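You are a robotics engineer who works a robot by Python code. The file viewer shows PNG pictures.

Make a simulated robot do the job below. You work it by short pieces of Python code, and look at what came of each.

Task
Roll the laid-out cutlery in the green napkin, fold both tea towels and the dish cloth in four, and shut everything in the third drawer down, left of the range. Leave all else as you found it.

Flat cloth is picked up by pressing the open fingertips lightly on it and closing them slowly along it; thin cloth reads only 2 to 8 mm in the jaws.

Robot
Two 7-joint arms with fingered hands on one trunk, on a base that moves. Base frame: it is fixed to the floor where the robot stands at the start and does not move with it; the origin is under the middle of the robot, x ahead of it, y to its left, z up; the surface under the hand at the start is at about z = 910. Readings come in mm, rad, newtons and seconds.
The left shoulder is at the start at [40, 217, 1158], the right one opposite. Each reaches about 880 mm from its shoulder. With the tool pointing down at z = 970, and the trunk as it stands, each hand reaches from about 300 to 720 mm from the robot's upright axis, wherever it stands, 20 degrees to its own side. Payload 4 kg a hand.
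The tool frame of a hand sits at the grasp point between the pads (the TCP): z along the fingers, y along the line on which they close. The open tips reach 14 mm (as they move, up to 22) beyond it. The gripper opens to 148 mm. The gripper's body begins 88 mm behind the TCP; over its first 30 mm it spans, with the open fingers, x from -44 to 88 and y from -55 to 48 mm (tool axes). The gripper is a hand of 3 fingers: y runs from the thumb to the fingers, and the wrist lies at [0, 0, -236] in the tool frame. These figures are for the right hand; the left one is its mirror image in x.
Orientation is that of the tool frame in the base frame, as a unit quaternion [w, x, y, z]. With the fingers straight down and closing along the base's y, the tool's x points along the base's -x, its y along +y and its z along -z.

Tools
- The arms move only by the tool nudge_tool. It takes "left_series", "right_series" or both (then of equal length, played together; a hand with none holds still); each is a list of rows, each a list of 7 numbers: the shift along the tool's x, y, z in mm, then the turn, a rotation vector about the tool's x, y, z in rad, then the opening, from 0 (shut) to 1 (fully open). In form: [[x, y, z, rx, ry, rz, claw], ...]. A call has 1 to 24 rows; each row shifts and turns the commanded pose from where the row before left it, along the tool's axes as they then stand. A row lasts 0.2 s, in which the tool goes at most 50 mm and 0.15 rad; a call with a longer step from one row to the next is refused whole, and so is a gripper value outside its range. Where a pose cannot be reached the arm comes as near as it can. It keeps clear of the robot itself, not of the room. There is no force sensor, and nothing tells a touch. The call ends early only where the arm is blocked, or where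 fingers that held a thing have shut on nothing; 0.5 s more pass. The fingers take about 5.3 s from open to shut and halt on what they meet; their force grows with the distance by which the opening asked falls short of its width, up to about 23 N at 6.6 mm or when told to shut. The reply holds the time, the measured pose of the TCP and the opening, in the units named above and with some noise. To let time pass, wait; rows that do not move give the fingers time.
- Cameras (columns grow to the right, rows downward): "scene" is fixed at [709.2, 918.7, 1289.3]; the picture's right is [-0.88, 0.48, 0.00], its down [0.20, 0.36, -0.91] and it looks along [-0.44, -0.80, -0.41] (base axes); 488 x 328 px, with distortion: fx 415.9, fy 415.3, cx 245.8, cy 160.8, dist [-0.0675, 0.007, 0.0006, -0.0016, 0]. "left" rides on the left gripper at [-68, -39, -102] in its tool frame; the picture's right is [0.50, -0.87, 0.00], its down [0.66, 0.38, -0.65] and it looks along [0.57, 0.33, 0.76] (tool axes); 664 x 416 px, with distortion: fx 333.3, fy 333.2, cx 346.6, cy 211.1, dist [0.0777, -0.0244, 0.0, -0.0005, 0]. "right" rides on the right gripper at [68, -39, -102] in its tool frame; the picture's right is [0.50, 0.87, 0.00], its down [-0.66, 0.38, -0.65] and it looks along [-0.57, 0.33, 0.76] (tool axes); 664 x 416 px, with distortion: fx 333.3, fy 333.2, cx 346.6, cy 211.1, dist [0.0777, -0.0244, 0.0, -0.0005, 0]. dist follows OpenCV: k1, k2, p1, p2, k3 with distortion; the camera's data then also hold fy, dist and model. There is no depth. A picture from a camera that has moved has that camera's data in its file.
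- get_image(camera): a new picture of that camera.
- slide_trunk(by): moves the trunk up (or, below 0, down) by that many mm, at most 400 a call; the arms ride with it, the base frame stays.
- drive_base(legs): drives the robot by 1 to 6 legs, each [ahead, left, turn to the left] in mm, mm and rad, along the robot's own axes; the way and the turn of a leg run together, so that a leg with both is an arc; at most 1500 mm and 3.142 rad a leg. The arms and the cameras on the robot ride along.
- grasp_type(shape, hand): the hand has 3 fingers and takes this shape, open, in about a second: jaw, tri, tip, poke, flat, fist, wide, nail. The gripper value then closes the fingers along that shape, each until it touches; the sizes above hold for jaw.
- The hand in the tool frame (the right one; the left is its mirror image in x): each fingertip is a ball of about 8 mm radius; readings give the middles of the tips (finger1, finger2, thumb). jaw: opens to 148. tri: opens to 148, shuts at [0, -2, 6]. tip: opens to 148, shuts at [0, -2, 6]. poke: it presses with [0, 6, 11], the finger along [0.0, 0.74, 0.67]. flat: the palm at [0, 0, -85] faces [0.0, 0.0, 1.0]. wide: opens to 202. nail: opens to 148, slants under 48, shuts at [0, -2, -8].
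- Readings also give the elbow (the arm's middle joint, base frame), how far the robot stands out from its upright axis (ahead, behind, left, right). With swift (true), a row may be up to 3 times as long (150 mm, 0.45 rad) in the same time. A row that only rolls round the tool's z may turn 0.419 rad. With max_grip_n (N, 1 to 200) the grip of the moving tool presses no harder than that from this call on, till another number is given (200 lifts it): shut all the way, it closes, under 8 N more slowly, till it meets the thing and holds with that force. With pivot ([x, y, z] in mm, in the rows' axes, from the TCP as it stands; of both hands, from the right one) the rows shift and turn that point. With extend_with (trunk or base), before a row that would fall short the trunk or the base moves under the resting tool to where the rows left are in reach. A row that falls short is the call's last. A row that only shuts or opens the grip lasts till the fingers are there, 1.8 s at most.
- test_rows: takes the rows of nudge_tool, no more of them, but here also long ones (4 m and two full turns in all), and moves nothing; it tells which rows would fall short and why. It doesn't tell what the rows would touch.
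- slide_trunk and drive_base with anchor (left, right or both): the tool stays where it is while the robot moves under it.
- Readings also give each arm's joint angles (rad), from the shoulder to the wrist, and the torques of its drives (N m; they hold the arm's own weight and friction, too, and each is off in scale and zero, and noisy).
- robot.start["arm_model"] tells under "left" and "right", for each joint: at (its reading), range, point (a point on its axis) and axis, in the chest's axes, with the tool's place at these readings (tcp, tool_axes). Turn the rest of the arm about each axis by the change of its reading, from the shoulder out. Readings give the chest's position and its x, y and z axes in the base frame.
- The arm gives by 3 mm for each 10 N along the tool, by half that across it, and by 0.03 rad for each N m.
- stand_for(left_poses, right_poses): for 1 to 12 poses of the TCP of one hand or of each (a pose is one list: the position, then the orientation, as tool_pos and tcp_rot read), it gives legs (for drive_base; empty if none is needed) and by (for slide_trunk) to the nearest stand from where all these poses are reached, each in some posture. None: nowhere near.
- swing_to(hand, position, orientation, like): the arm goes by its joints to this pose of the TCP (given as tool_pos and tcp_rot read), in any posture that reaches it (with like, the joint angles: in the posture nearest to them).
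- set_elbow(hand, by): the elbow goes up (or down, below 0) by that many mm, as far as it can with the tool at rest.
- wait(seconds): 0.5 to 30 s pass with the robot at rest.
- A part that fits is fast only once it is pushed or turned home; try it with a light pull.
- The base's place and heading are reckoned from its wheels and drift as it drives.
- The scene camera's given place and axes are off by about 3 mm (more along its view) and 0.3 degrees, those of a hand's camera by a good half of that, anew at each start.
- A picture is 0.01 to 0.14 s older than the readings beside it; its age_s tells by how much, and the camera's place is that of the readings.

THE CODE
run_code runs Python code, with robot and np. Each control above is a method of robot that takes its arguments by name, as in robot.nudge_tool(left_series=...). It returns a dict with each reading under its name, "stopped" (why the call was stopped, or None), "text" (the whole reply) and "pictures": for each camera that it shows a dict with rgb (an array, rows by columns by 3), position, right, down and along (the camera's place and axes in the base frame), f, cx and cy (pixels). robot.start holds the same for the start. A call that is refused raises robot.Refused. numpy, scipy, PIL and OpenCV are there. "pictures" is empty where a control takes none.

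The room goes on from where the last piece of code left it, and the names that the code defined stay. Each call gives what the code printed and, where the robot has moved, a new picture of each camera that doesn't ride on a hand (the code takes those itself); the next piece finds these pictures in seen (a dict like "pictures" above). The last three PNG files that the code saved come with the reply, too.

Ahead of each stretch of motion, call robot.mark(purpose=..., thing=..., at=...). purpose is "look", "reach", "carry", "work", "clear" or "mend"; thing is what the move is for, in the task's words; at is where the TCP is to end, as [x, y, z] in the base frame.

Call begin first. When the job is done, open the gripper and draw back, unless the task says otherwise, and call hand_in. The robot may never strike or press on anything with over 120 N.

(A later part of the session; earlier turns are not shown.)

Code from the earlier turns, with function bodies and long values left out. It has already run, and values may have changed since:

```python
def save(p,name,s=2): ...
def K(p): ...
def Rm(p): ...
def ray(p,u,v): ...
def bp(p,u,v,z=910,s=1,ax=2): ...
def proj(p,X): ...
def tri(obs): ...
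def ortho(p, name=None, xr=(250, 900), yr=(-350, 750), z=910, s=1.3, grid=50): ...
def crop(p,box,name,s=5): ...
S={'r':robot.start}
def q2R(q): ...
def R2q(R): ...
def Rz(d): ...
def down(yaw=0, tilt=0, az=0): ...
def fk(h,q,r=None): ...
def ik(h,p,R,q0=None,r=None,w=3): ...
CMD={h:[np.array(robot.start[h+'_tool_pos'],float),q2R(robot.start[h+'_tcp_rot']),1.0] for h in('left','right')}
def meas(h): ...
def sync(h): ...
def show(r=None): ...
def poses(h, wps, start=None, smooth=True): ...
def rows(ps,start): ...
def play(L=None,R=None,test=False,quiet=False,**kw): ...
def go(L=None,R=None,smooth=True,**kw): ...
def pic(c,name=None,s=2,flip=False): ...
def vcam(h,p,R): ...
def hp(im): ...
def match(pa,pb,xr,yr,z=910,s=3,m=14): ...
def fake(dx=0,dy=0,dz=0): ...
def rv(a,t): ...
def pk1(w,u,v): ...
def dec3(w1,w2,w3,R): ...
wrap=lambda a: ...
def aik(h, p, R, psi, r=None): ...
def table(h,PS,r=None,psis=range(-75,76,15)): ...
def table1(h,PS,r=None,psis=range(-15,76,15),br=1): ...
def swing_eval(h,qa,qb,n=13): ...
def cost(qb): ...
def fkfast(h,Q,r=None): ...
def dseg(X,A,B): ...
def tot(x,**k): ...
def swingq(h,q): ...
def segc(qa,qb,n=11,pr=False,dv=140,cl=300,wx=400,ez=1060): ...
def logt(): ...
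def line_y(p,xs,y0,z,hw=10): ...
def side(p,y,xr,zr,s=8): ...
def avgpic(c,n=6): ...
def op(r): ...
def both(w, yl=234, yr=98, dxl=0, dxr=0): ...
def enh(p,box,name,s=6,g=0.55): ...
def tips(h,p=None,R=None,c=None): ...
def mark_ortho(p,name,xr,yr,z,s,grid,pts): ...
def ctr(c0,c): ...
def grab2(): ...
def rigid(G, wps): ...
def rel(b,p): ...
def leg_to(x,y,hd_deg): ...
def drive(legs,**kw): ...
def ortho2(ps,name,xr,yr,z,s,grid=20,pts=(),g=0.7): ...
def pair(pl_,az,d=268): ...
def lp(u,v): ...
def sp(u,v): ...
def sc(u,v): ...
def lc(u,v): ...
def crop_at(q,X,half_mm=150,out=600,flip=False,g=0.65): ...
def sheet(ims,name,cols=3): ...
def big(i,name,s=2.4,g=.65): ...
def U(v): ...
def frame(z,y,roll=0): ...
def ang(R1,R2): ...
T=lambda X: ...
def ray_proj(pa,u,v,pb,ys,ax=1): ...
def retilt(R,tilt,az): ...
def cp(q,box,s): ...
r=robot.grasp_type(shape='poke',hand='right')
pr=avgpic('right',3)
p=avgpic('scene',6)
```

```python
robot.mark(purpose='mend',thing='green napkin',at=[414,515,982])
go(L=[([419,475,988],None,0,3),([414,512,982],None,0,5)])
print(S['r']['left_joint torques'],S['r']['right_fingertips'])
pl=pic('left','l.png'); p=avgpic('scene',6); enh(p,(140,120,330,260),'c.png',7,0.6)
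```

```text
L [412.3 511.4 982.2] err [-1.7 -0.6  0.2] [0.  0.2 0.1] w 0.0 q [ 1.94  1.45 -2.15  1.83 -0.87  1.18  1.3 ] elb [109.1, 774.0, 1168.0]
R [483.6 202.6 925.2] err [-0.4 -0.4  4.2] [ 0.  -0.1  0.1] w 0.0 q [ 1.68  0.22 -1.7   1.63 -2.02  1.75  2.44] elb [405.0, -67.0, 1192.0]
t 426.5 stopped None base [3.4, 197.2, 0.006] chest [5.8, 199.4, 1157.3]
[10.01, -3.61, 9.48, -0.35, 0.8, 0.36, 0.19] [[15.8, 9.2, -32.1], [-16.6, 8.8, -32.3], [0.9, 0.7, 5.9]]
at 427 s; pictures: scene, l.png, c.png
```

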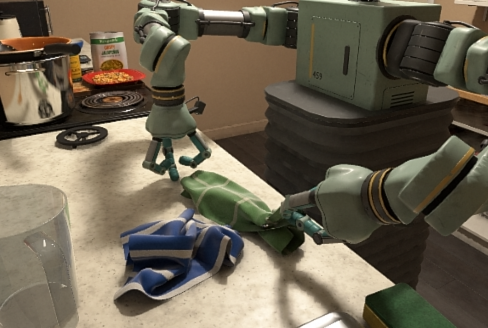

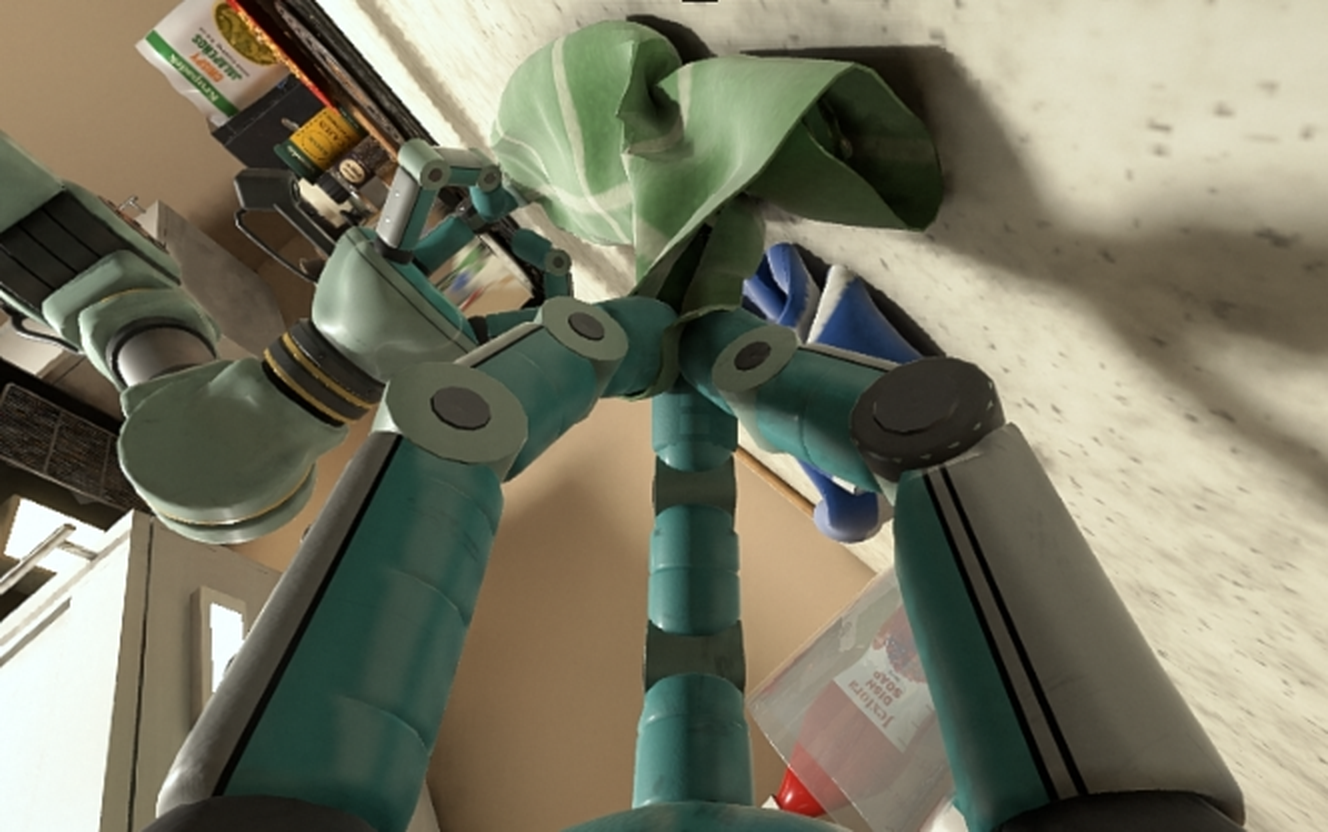

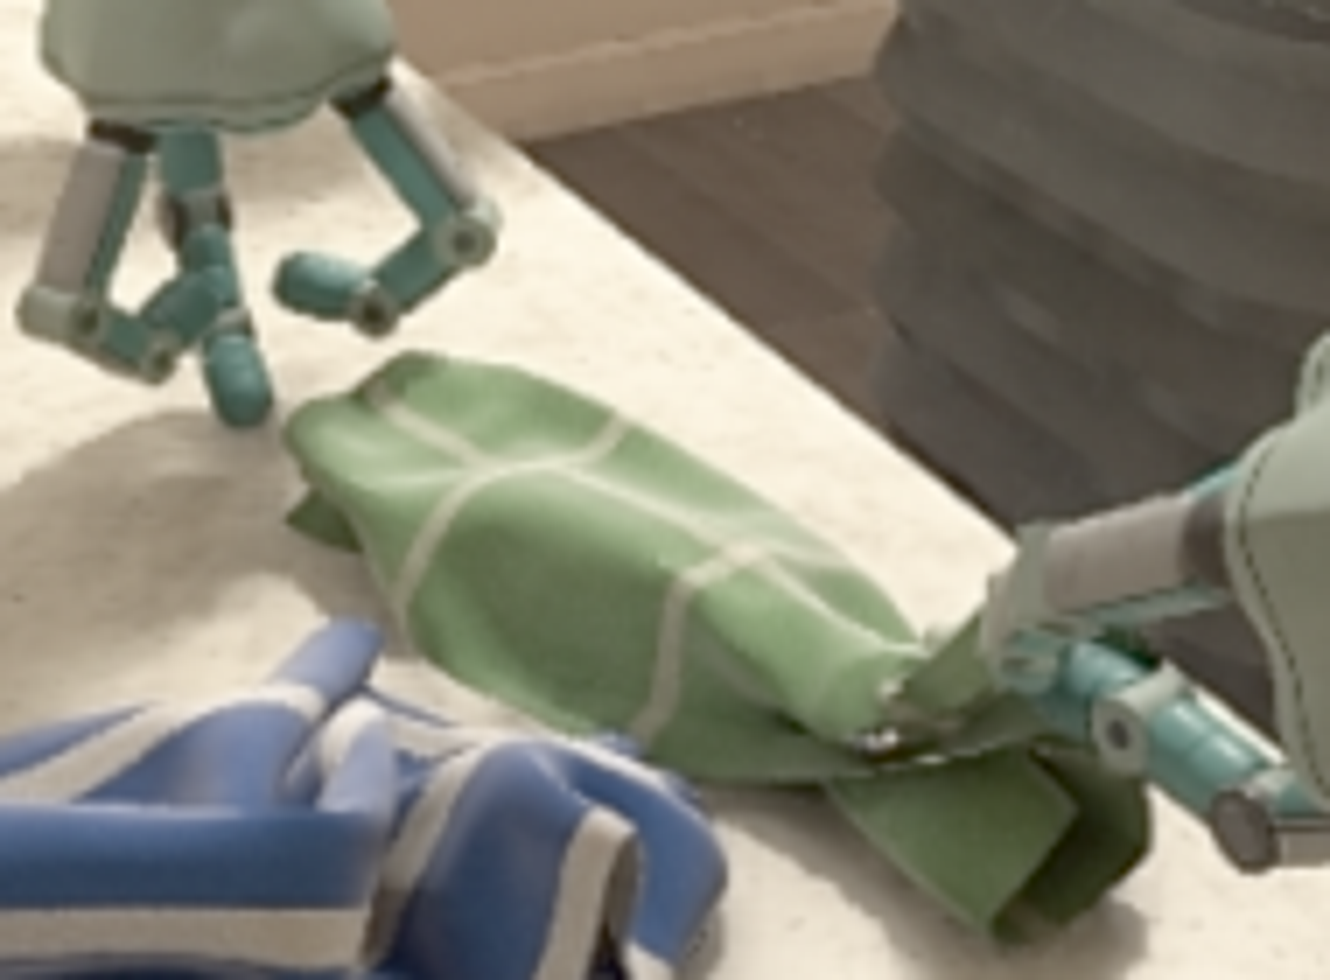

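```python
pr=avgpic('right',8); enh(pr,(330,20,664,320),'r.png',4,0.5)
ortho2([pr,p],'o.png',(390,530),(190,340),915,6,grid=10)
pl=avgpic('left',5); enh(pl,(230,0,500,180),'l.png',5,0.5)
```

```text
at 427 s; pictures: r.png, o.png, l.png
```

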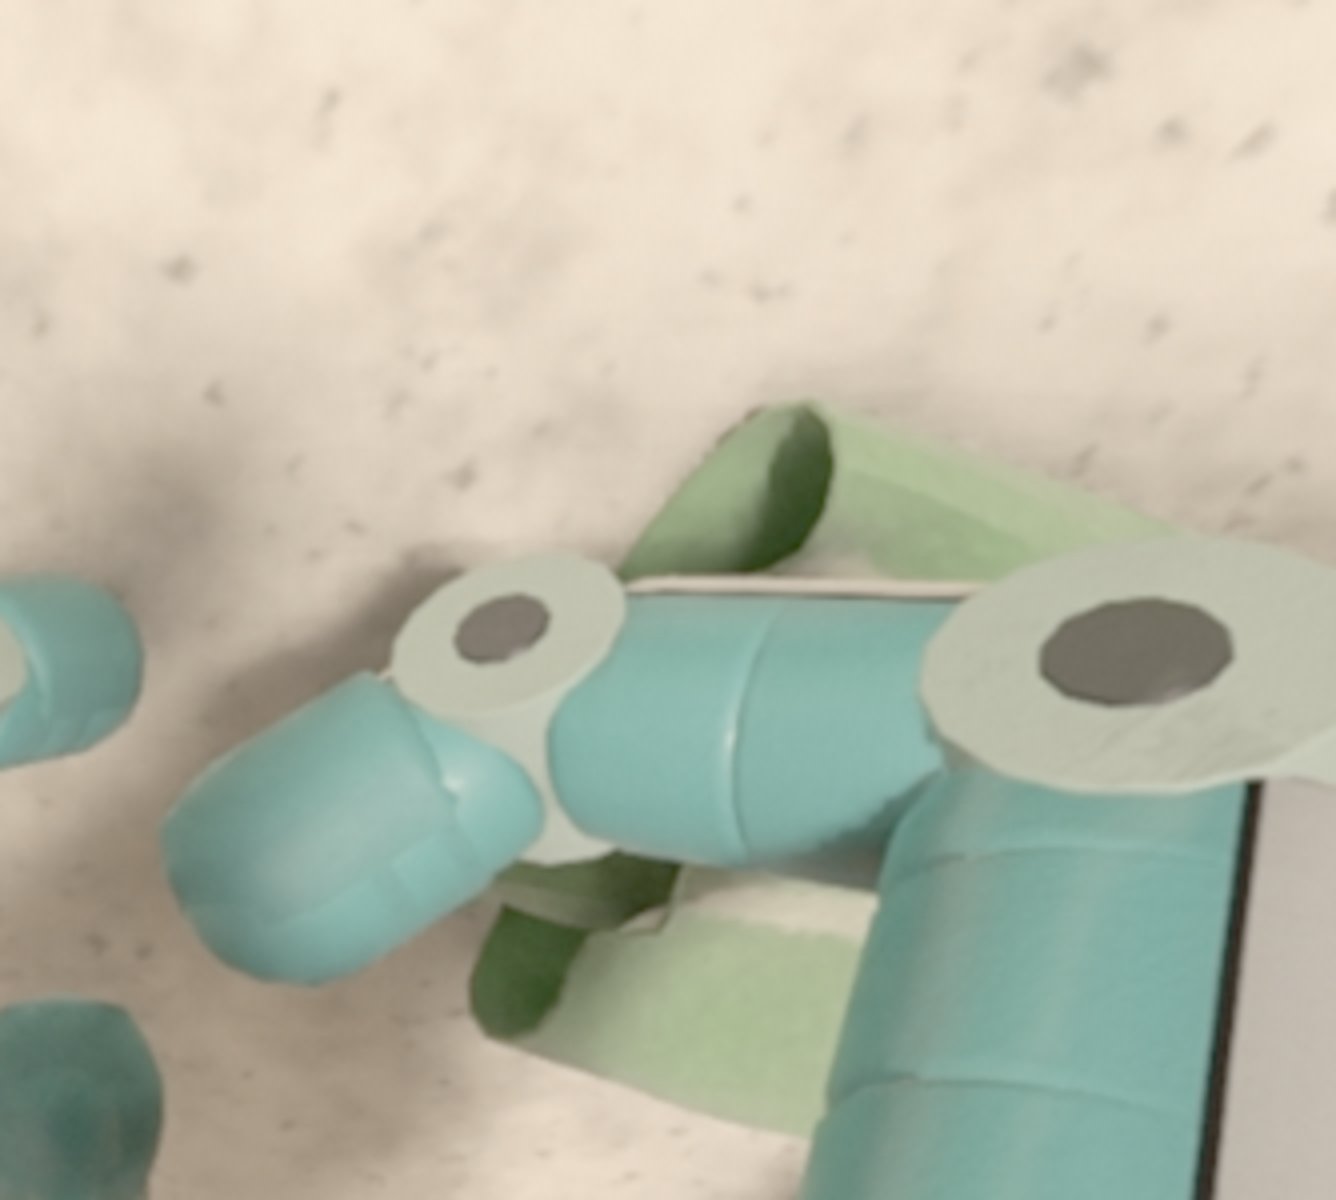

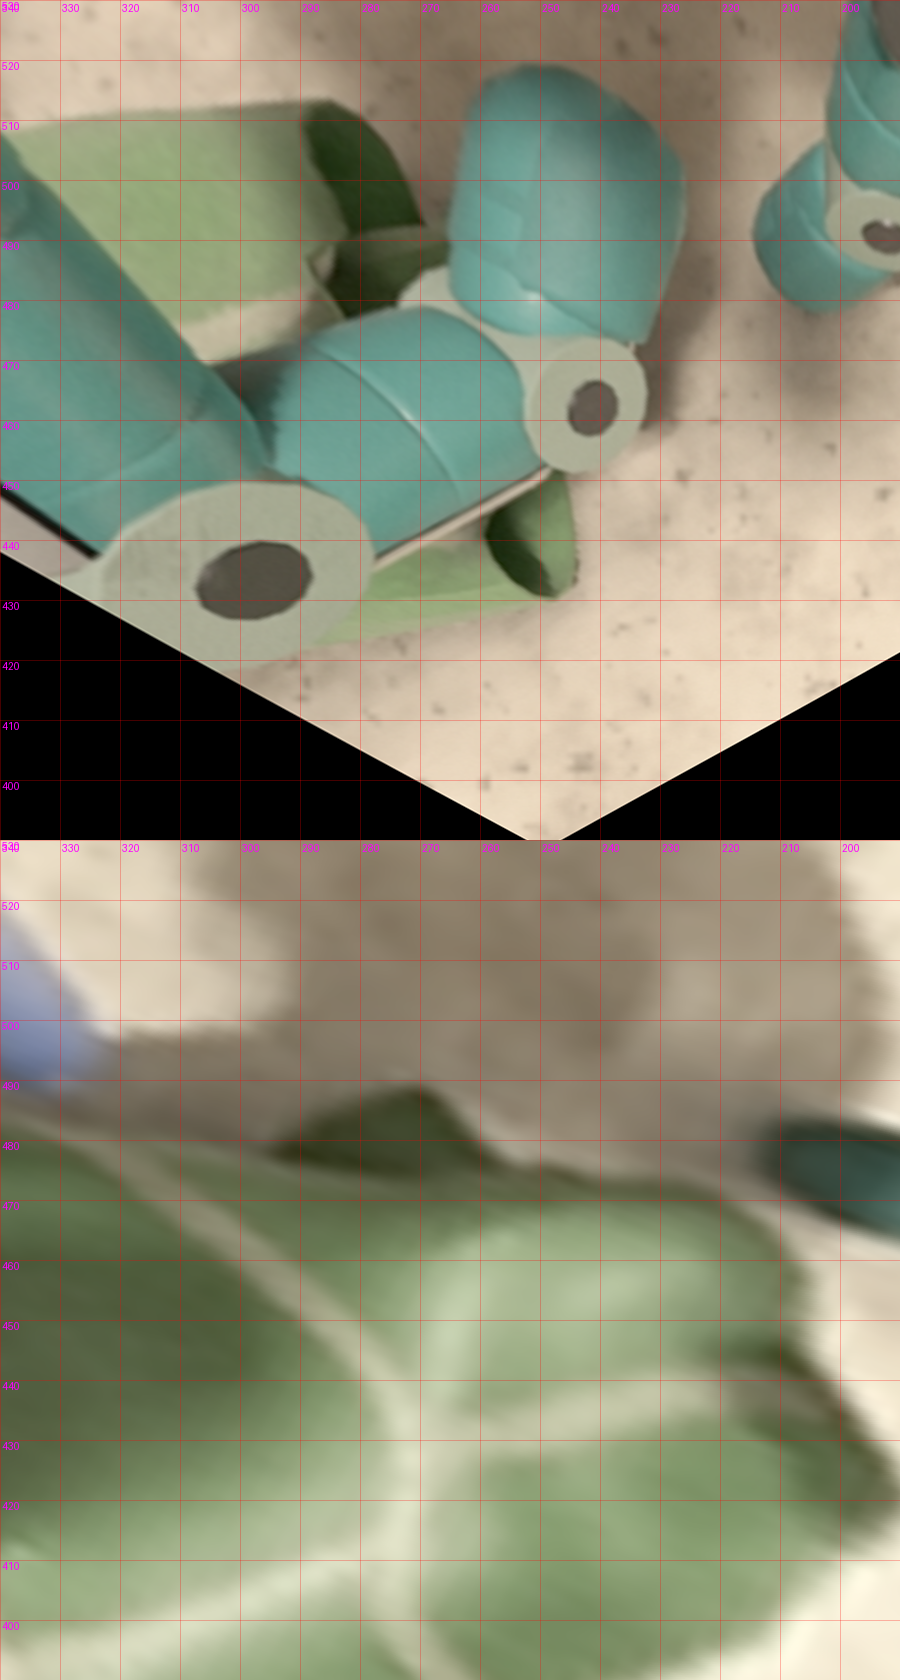

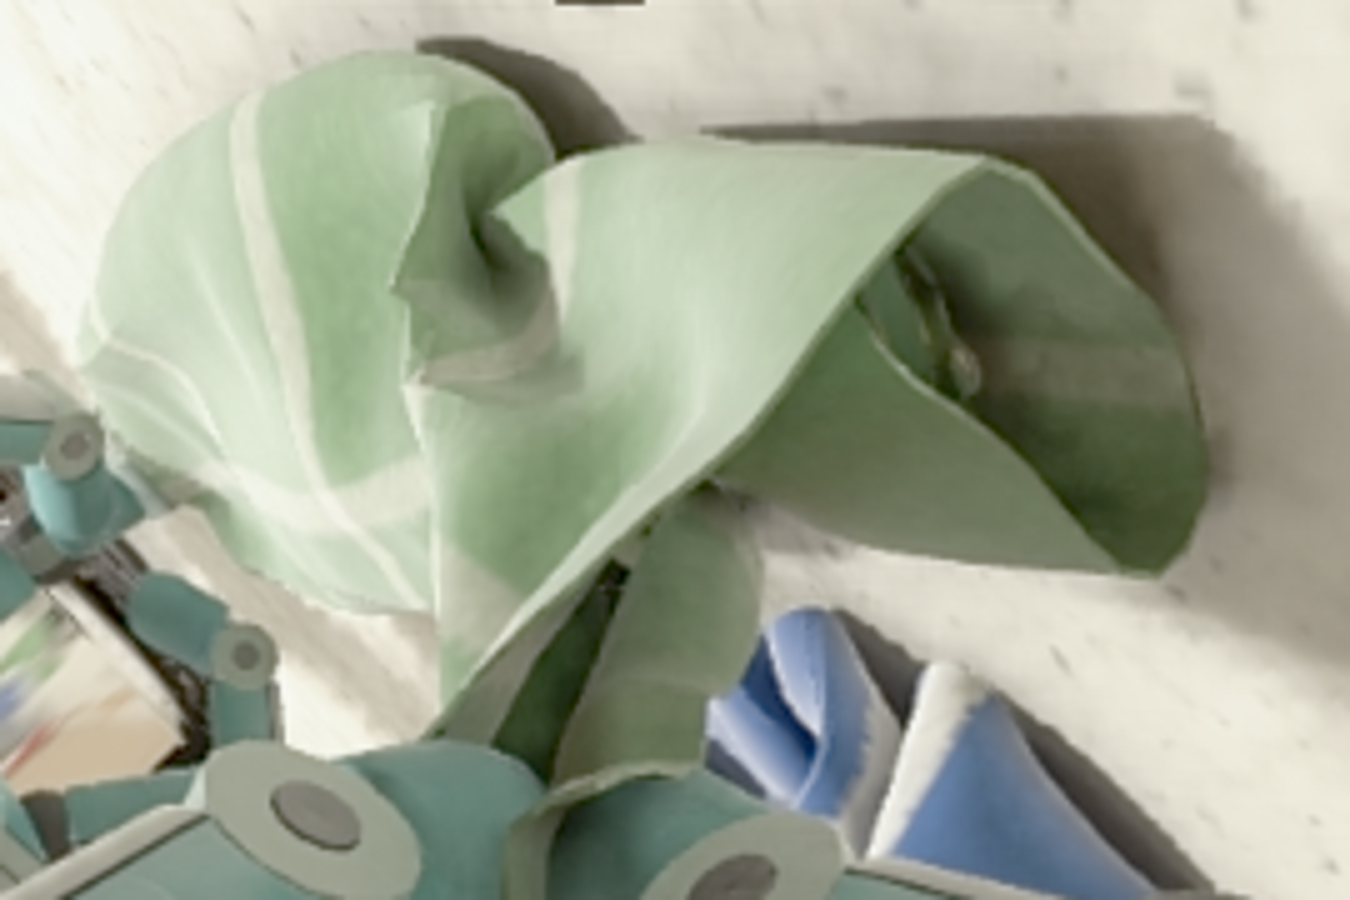

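```python
robot.mark(purpose='mend',thing='green napkin',at=[478,258,919])
go(R=[([483,205,942],None,1,2),([478,232,945],None,1,2),([478,247,938],None,1,2),([478,255,935],None,1,1),([478,259,927],None,1,2),([478,260,919],None,1,2)])
print(S['r']['right_fingertips'])
pr=avgpic('right',3); enh(pr,(280,40,560,320),'r.png',4,0.5); p=avgpic('scene',6); enh(p,(140,120,330,260),'c.png',6,0.6)
```

```text
L [412.9 511.4 982.2] err [-1.1 -0.6  0.2] [0.  0.2 0.1] w 0.0 q [ 1.94  1.45 -2.14  1.83 -0.87  1.18  1.3 ] elb [110.0, 774.0, 1168.0]
R [477.6 259.6 923.9] err [-0.4 -0.4  4.9] [ 0.1 -0.2  0.1] w 0.0 q [ 1.67  0.07 -1.69  1.52 -2.02  1.75  2.47] elb [408.0, -13.0, 1189.0]
t 429.4 stopped None base [3.4, 197.2, 0.006] chest [5.6, 199.4, 1157.3]
[[15.8, 9.2, -32.1], [-16.6, 8.8, -32.3], [0.1, 4.2, 2.8]]
at 429 s; pictures: scene, r.png, c.png
```

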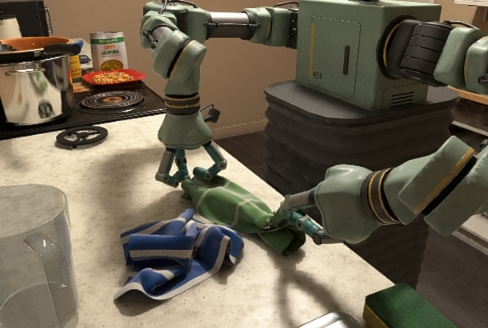

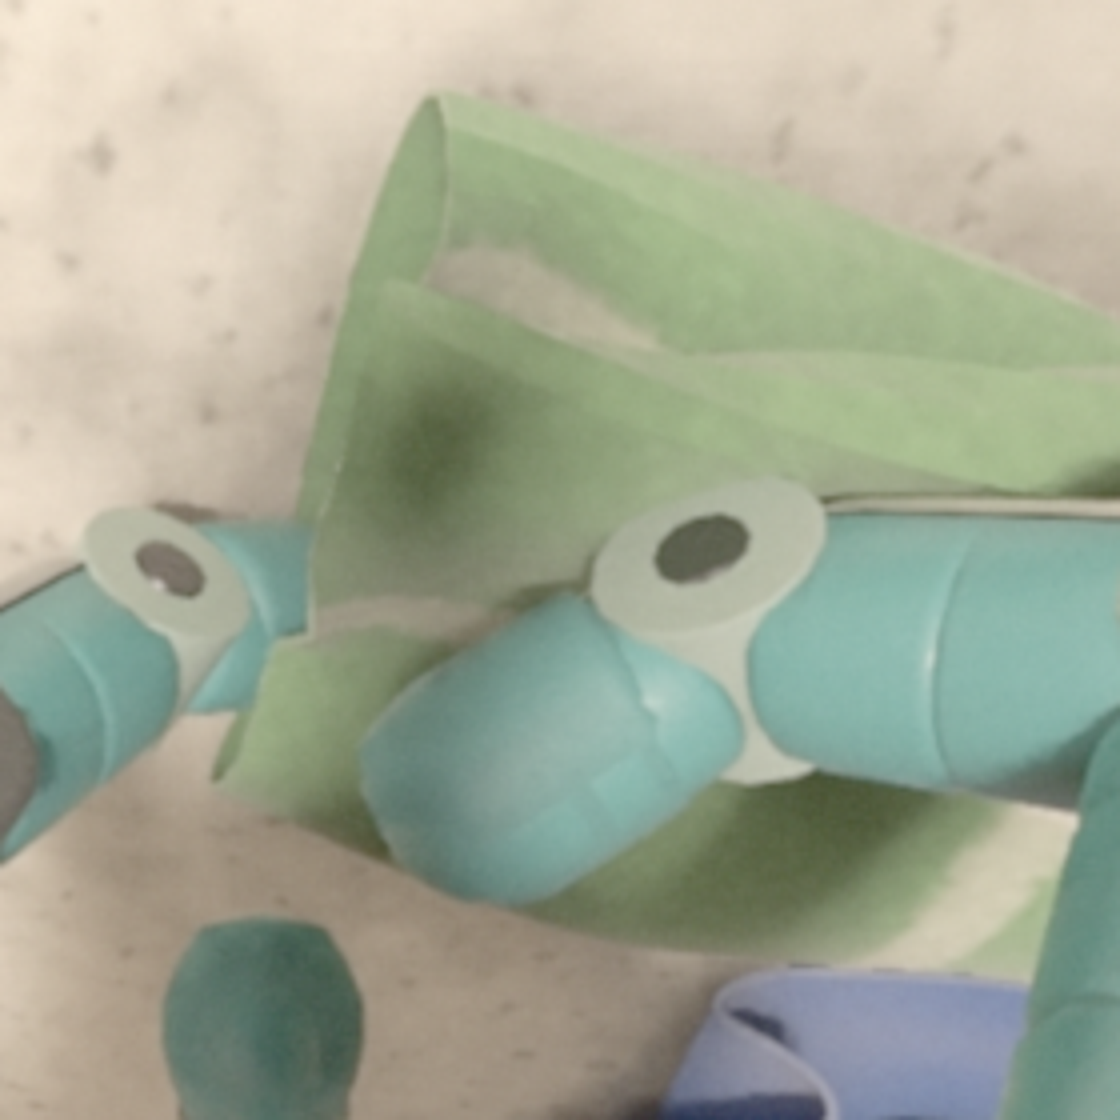

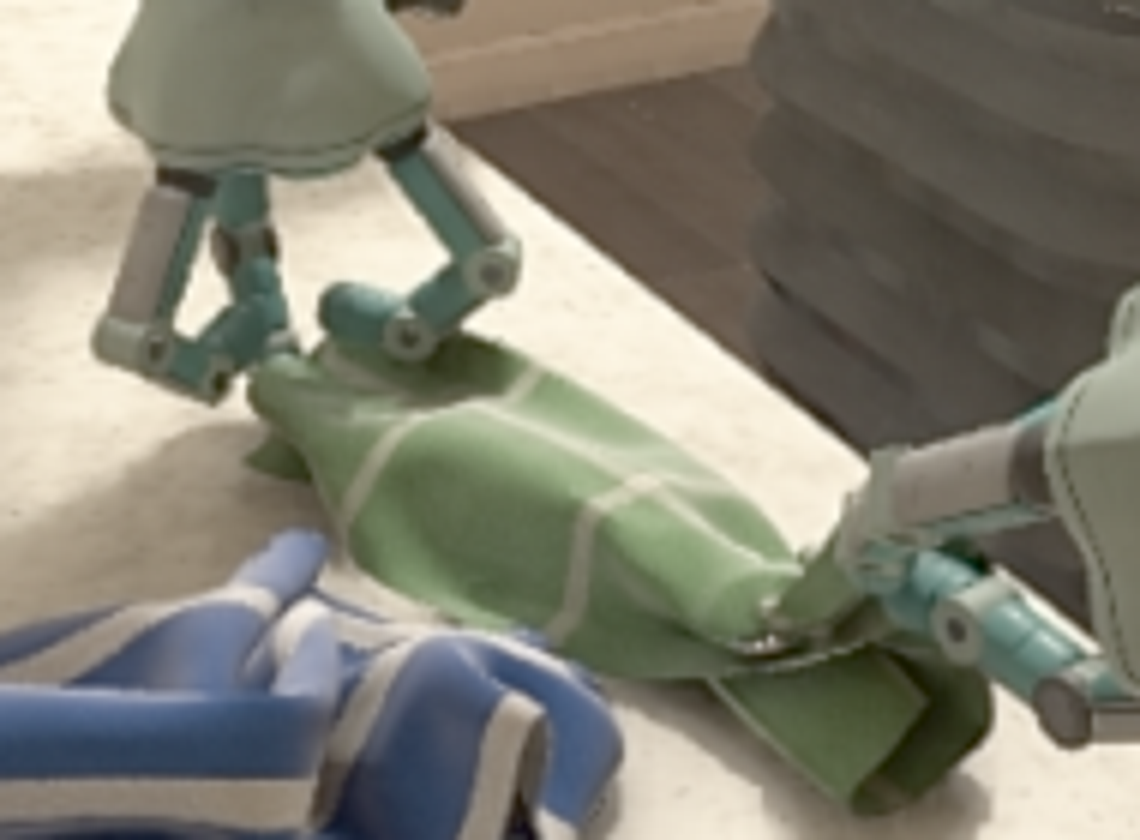

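```python
ortho2([pr],'o.png',(410,520),(220,320),913,8,grid=10,pts=[(477.6,263.8)])
```

```text
at 429 s; pictures: o.png
```

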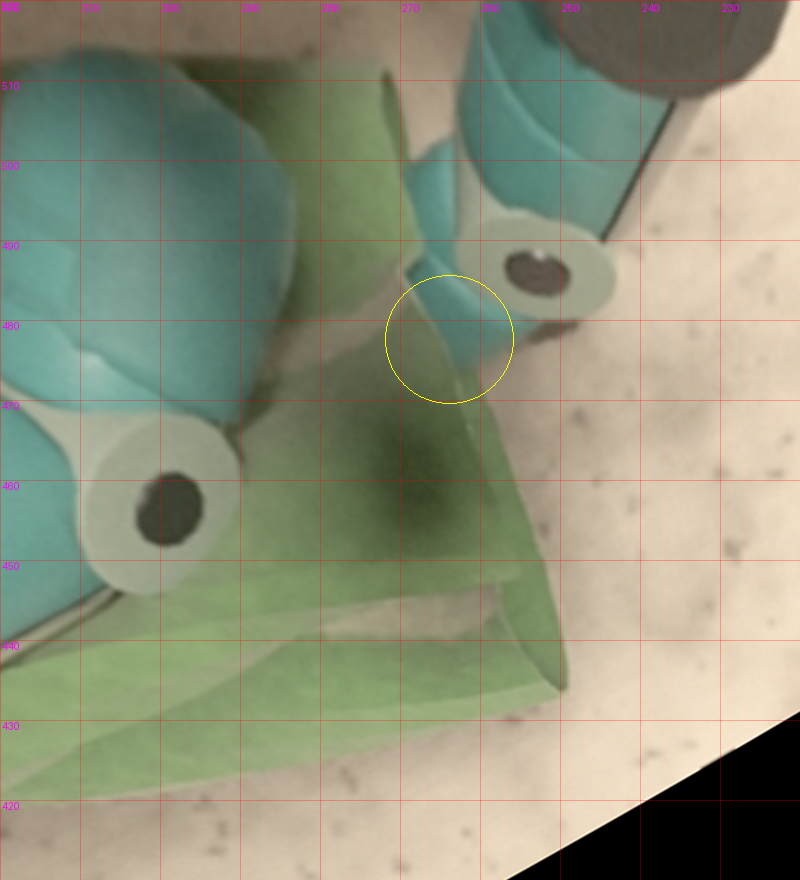

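```python
go(R=[([478,258,935],None,1,1),([478,259,947],None,1,1),([477,273,948],None,1,2),([477,274,932],None,1,2),([477,274,919],None,1,2)])
print(S['r']['right_fingertips'])
pr=avgpic('right',3); ortho2([pr],'o.png',(410,520),(220,320),913,8,grid=10,pts=[(476.6,278)]); p=avgpic('scene',6); enh(p,(140,120,330,260),'c.png',6,0.6)
```

```text
L [413.3 511.6 982.5] err [-0.7 -0.4  0.5] [0.  0.2 0.1] w 0.0 q [ 1.94  1.45 -2.14  1.83 -0.87  1.18  1.3 ] elb [110.0, 774.0, 1168.0]
R [476.2 273.4 923.8] err [-0.8 -0.6  4.8] [ 0.1 -0.2  0.1] w 0.0 q [ 1.66  0.03 -1.69  1.49 -2.02  1.76  2.47] elb [408.0, -0.0, 1189.0]
t 431.7 stopped None base [3.4, 197.2, 0.006] chest [5.7, 199.4, 1157.4]
[[15.8, 9.2, -32.1], [-16.6, 8.8, -32.3], [0.1, 4.2, 2.8]]
at 432 s; pictures: scene, o.png, c.png
```

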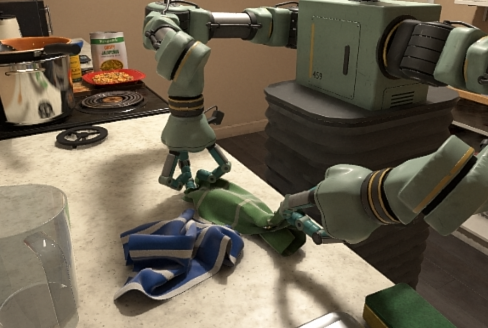

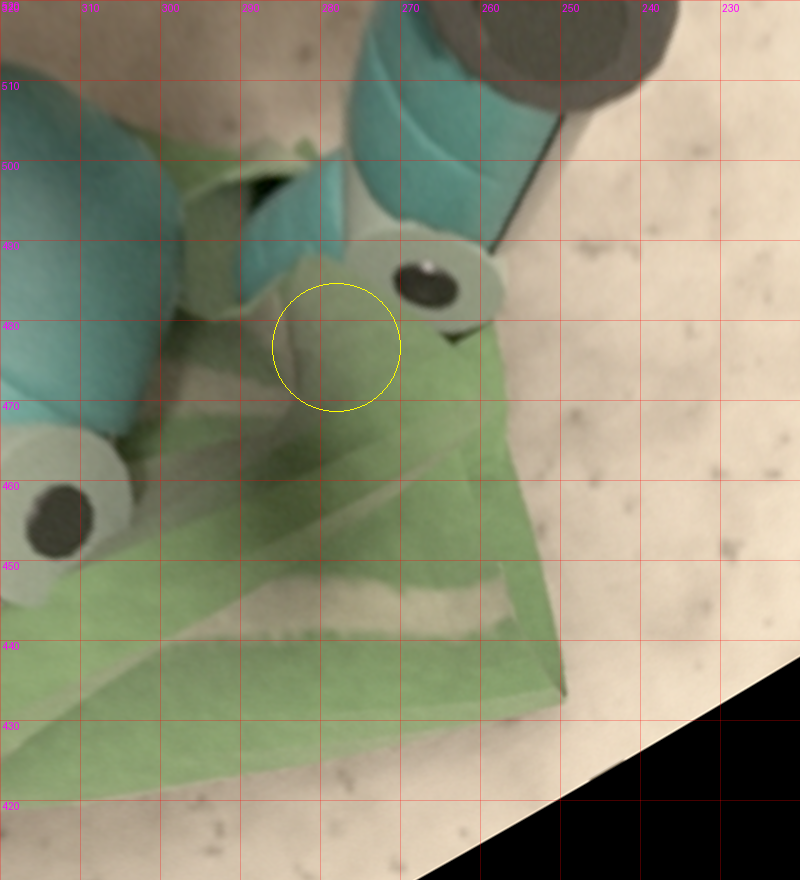

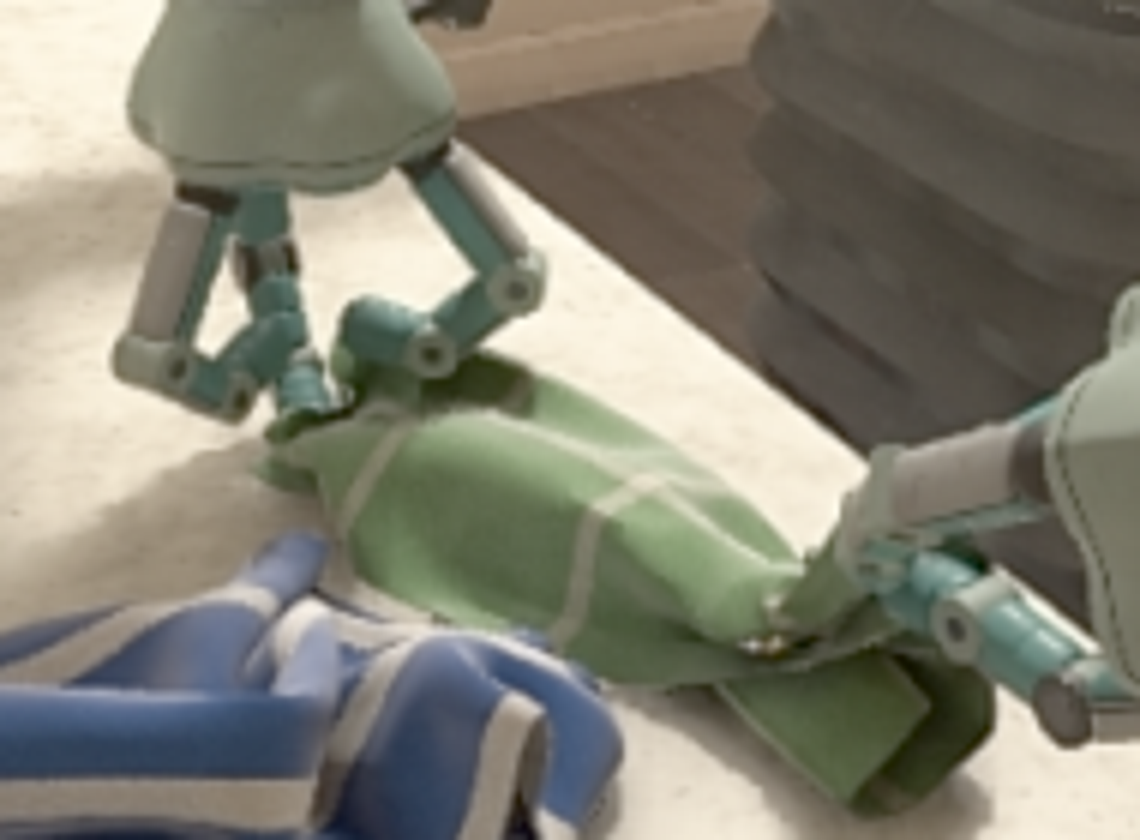

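```python
robot.mark(purpose='mend',thing='green napkin',at=[408,541,984])
go(L=[([408,541,984],None,0,6)])
print(S['r']['left_joint torques'],S['r']['right_fingertips'])
pl=avgpic('left',3); enh(pl,(200,0,500,220),'l.png',4,0.55); p=avgpic('scene',6); enh(p,(150,130,340,270),'c.png',7,0.6)
pr=avgpic('right',3); ortho2([pr],'o.png',(410,520),(220,320),913,6,grid=10,pts=[(476.6,278)])
```

```text
L [407.2 539.9 984.4] err [-0.8 -1.1  0.4] [0.  0.1 0.2] w 0.0 q [ 1.95  1.49 -2.13  1.76 -0.91  1.3   1.23] elb [98.0, 776.0, 1164.0]
R [476.2 275.6 925.7] err [-0.8  1.6  6.7] [ 0.3 -0.2  0.2] w 0.0 q [ 1.67  0.03 -1.69  1.48 -2.01  1.76  2.47] elb [408.0, 1.0, 1189.0]
t 433.3 stopped None base [3.4, 197.2, 0.006] chest [5.4, 199.8, 1157.3]
[8.65, -2.25, 9.92, -0.84, 0.44, 0.36, 0.14] [[15.8, 9.2, -32.1], [-16.6, 8.8, -32.3], [0.2, 2.2, 5.0]]
at 433 s; pictures: scene, l.png, c.png, o.png
```

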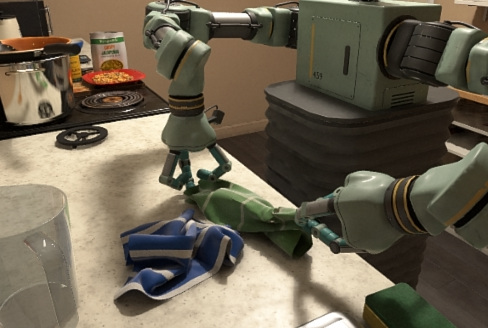

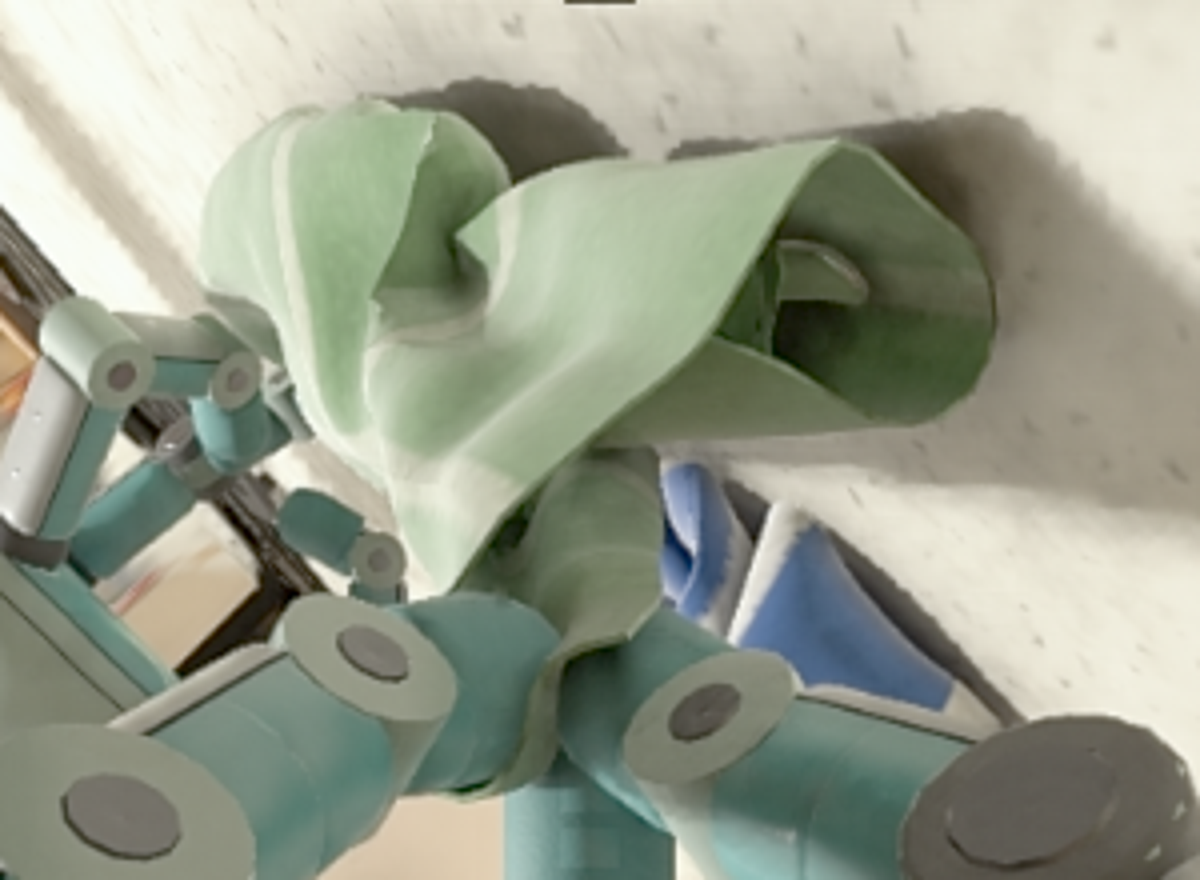

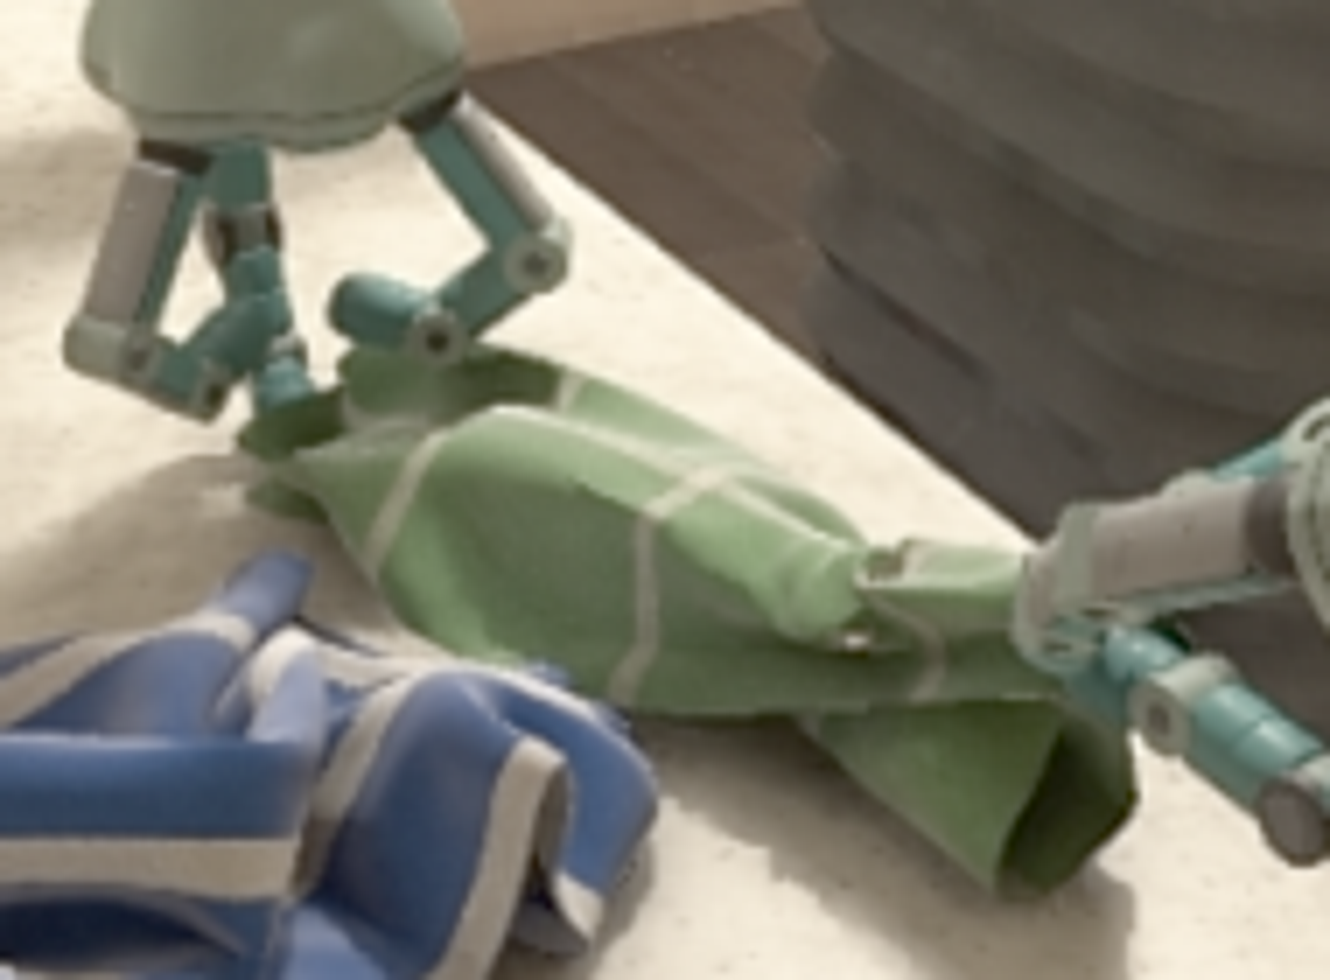

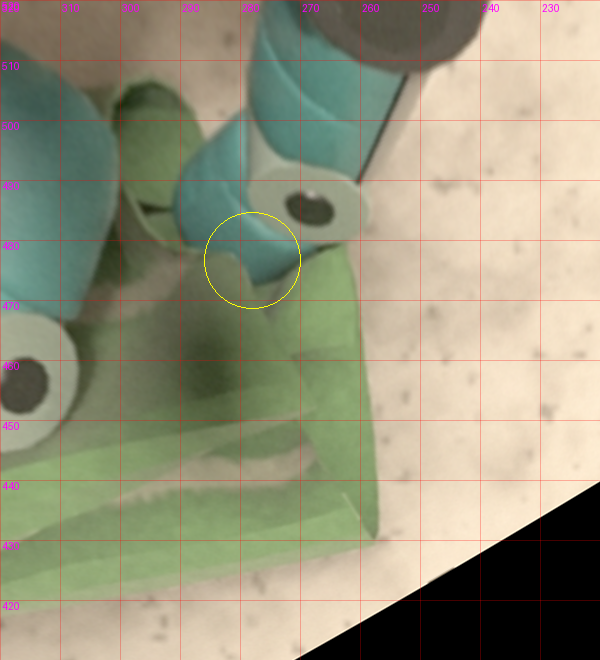

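```python
go(L=[([405,558,992],None,0,4)])
print(S['r']['left_joint torques'],S['r']['right_fingertips'])
pl=avgpic('left',3); enh(pl,(200,0,500,220),'l.png',4,0.55); p=avgpic('scene',6); enh(p,(150,130,340,270),'c.png',7,0.6)
pr=avgpic('right',3); ortho2([pr],'o.png',(410,520),(220,320),913,6,grid=10,pts=[(476.6,278)])
```

```text
L [403.8 558.  993. ] err [-1.2  0.   1. ] [0.  0.1 0.2] w 0.0 q [ 1.96  1.51 -2.11  1.72 -0.94  1.38  1.2 ] elb [91.0, 777.0, 1162.0]
R [476.2 276.6 926.2] err [-0.8  2.6  7.2] [ 0.3 -0.3  0.3] w 0.0 q [ 1.67  0.03 -1.69  1.48 -2.01  1.75  2.47] elb [408.0, 1.0, 1189.0]
t 434.8 stopped None base [3.4, 197.3, 0.006] chest [5.1, 200.6, 1157.3]
[8.91, -4.11, 9.62, 0.32, 0.86, 0.3, 0.23] [[15.8, 9.2, -32.1], [-16.6, 8.8, -32.3], [0.6, -0.1, 6.1]]
at 435 s; pictures: scene, l.png, c.png, o.png
```

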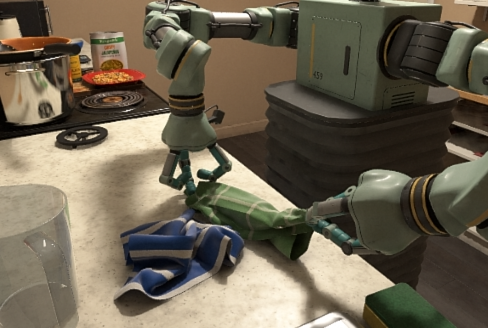

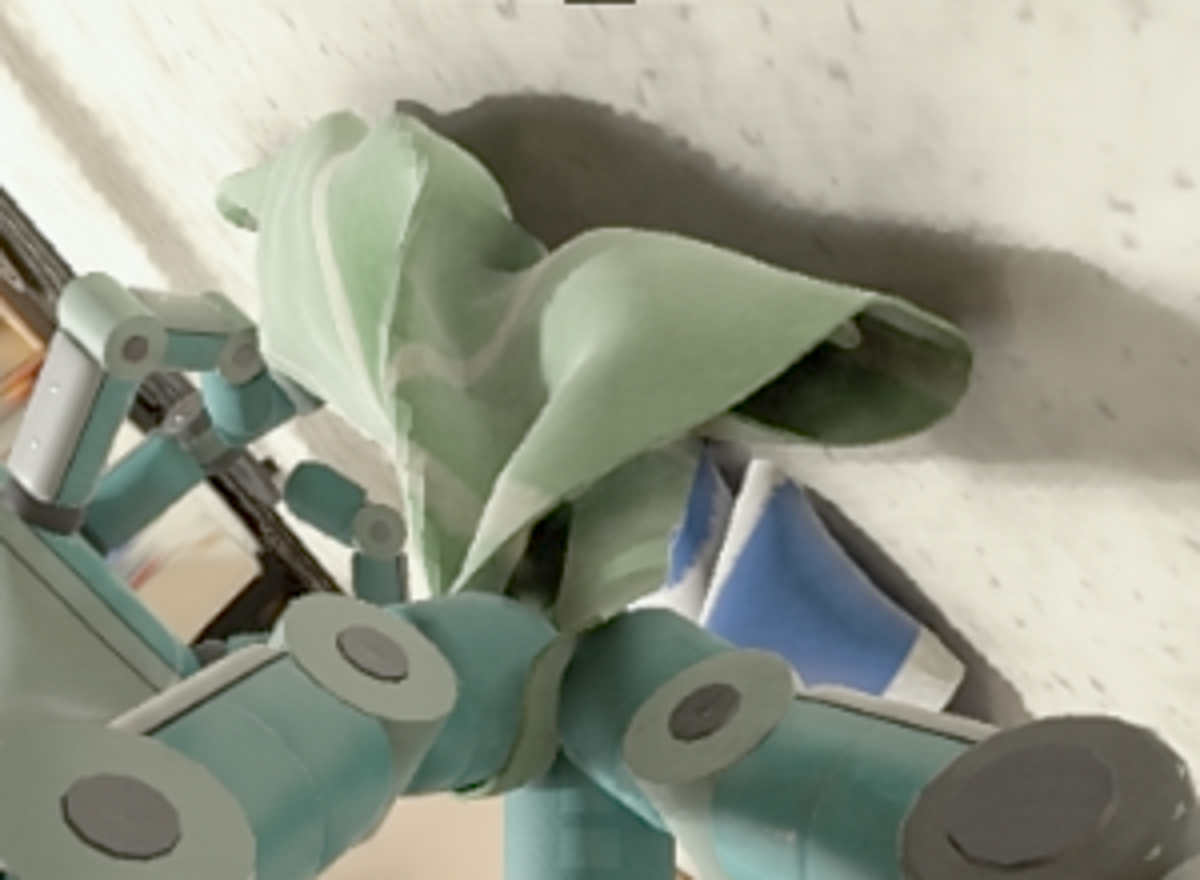

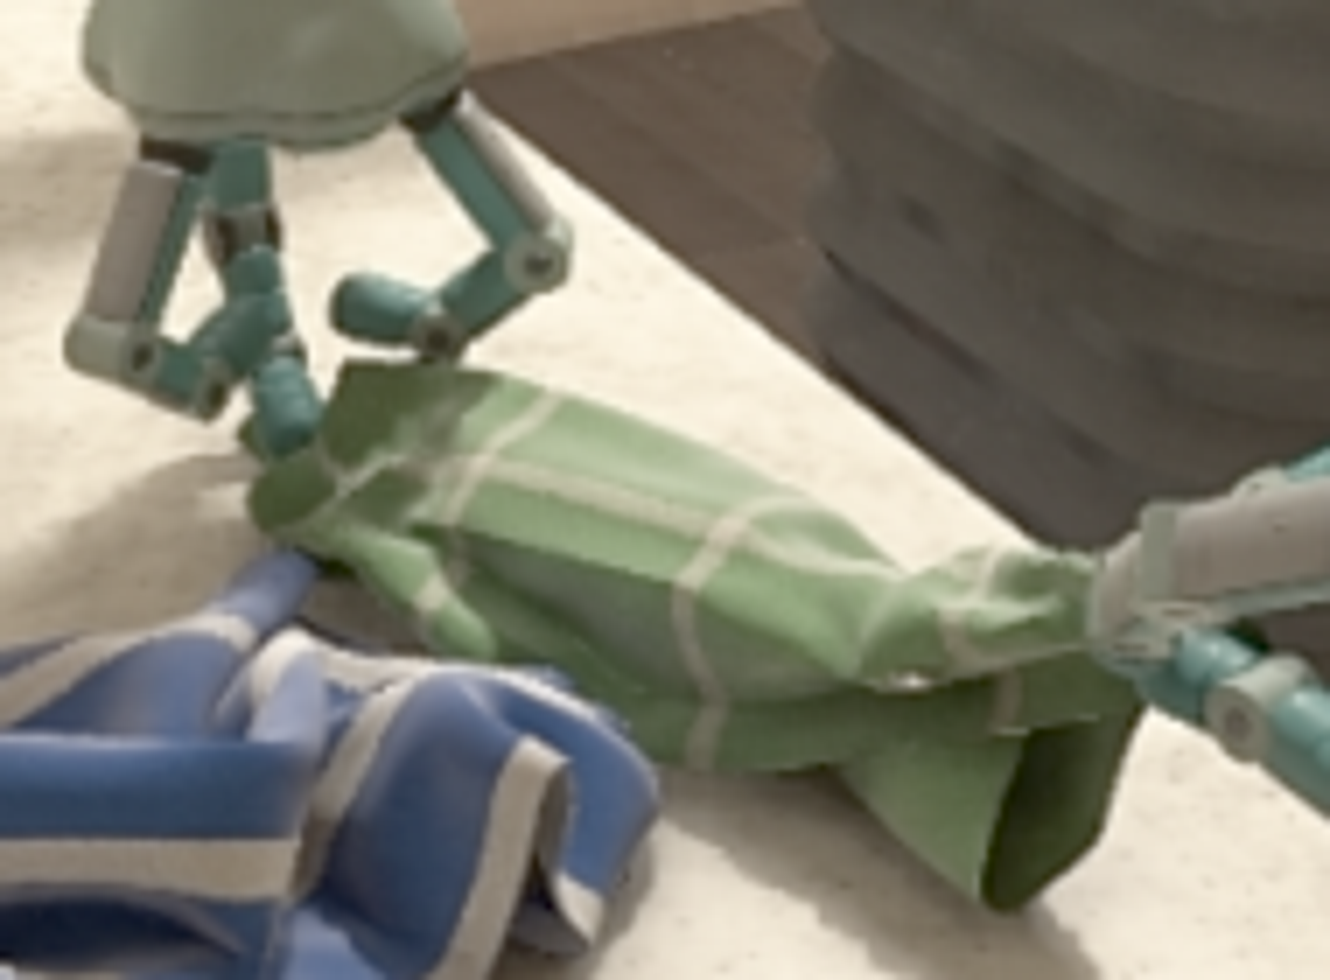

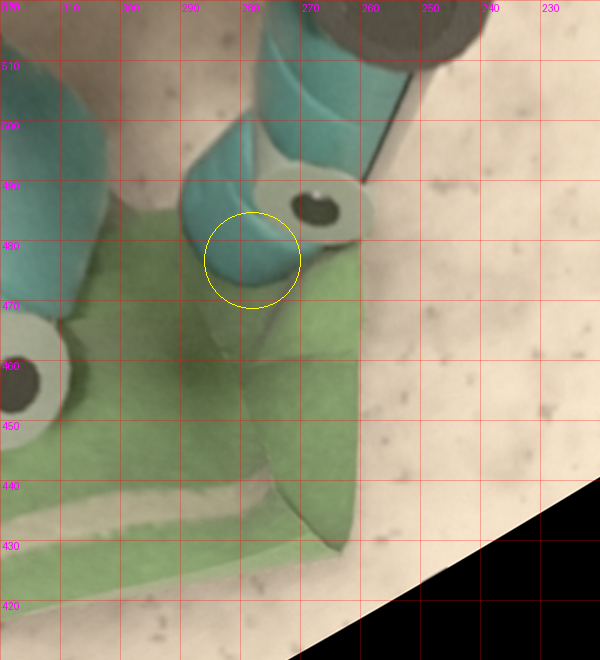

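```python
go(L=[([401,579,1002],None,0,4),(None,None,0,1)])
print(S['r']['left_joint torques'],S['r']['right_fingertips'])
pl=avgpic('left',3); enh(pl,(200,0,500,220),'l.png',4,0.55); p=avgpic('scene',6); enh(p,(150,130,340,270),'c.png',7,0.6)
pr=avgpic('right',3); ortho2([pr],'o.png',(410,520),(220,320),913,6,grid=10,pts=[(476.6,278)])
```

```text
L [ 400.1  579.1 1002.5] err [-0.9  0.1  0.5] [0.  0.1 0.2] w 0.0 q [ 1.97  1.53 -2.08  1.67 -0.98  1.49  1.15] elb [85.0, 778.0, 1161.0]
R [476.2 276.5 926.2] err [-0.8  2.5  7.2] [ 0.3 -0.3  0.2] w 0.0 q [ 1.67  0.03 -1.69  1.48 -2.01  1.75  2.47] elb [408.0, 1.0, 1189.0]
t 436.2 stopped None base [3.4, 197.2, 0.006] chest [5.1, 200.7, 1157.3]
[8.31, -4.12, 9.67, -0.14, 0.76, 0.36, 0.09] [[15.8, 9.2, -32.1], [-16.6, 8.8, -32.3], [0.6, -0.1, 6.1]]
at 436 s; pictures: scene, l.png, c.png, o.png
```

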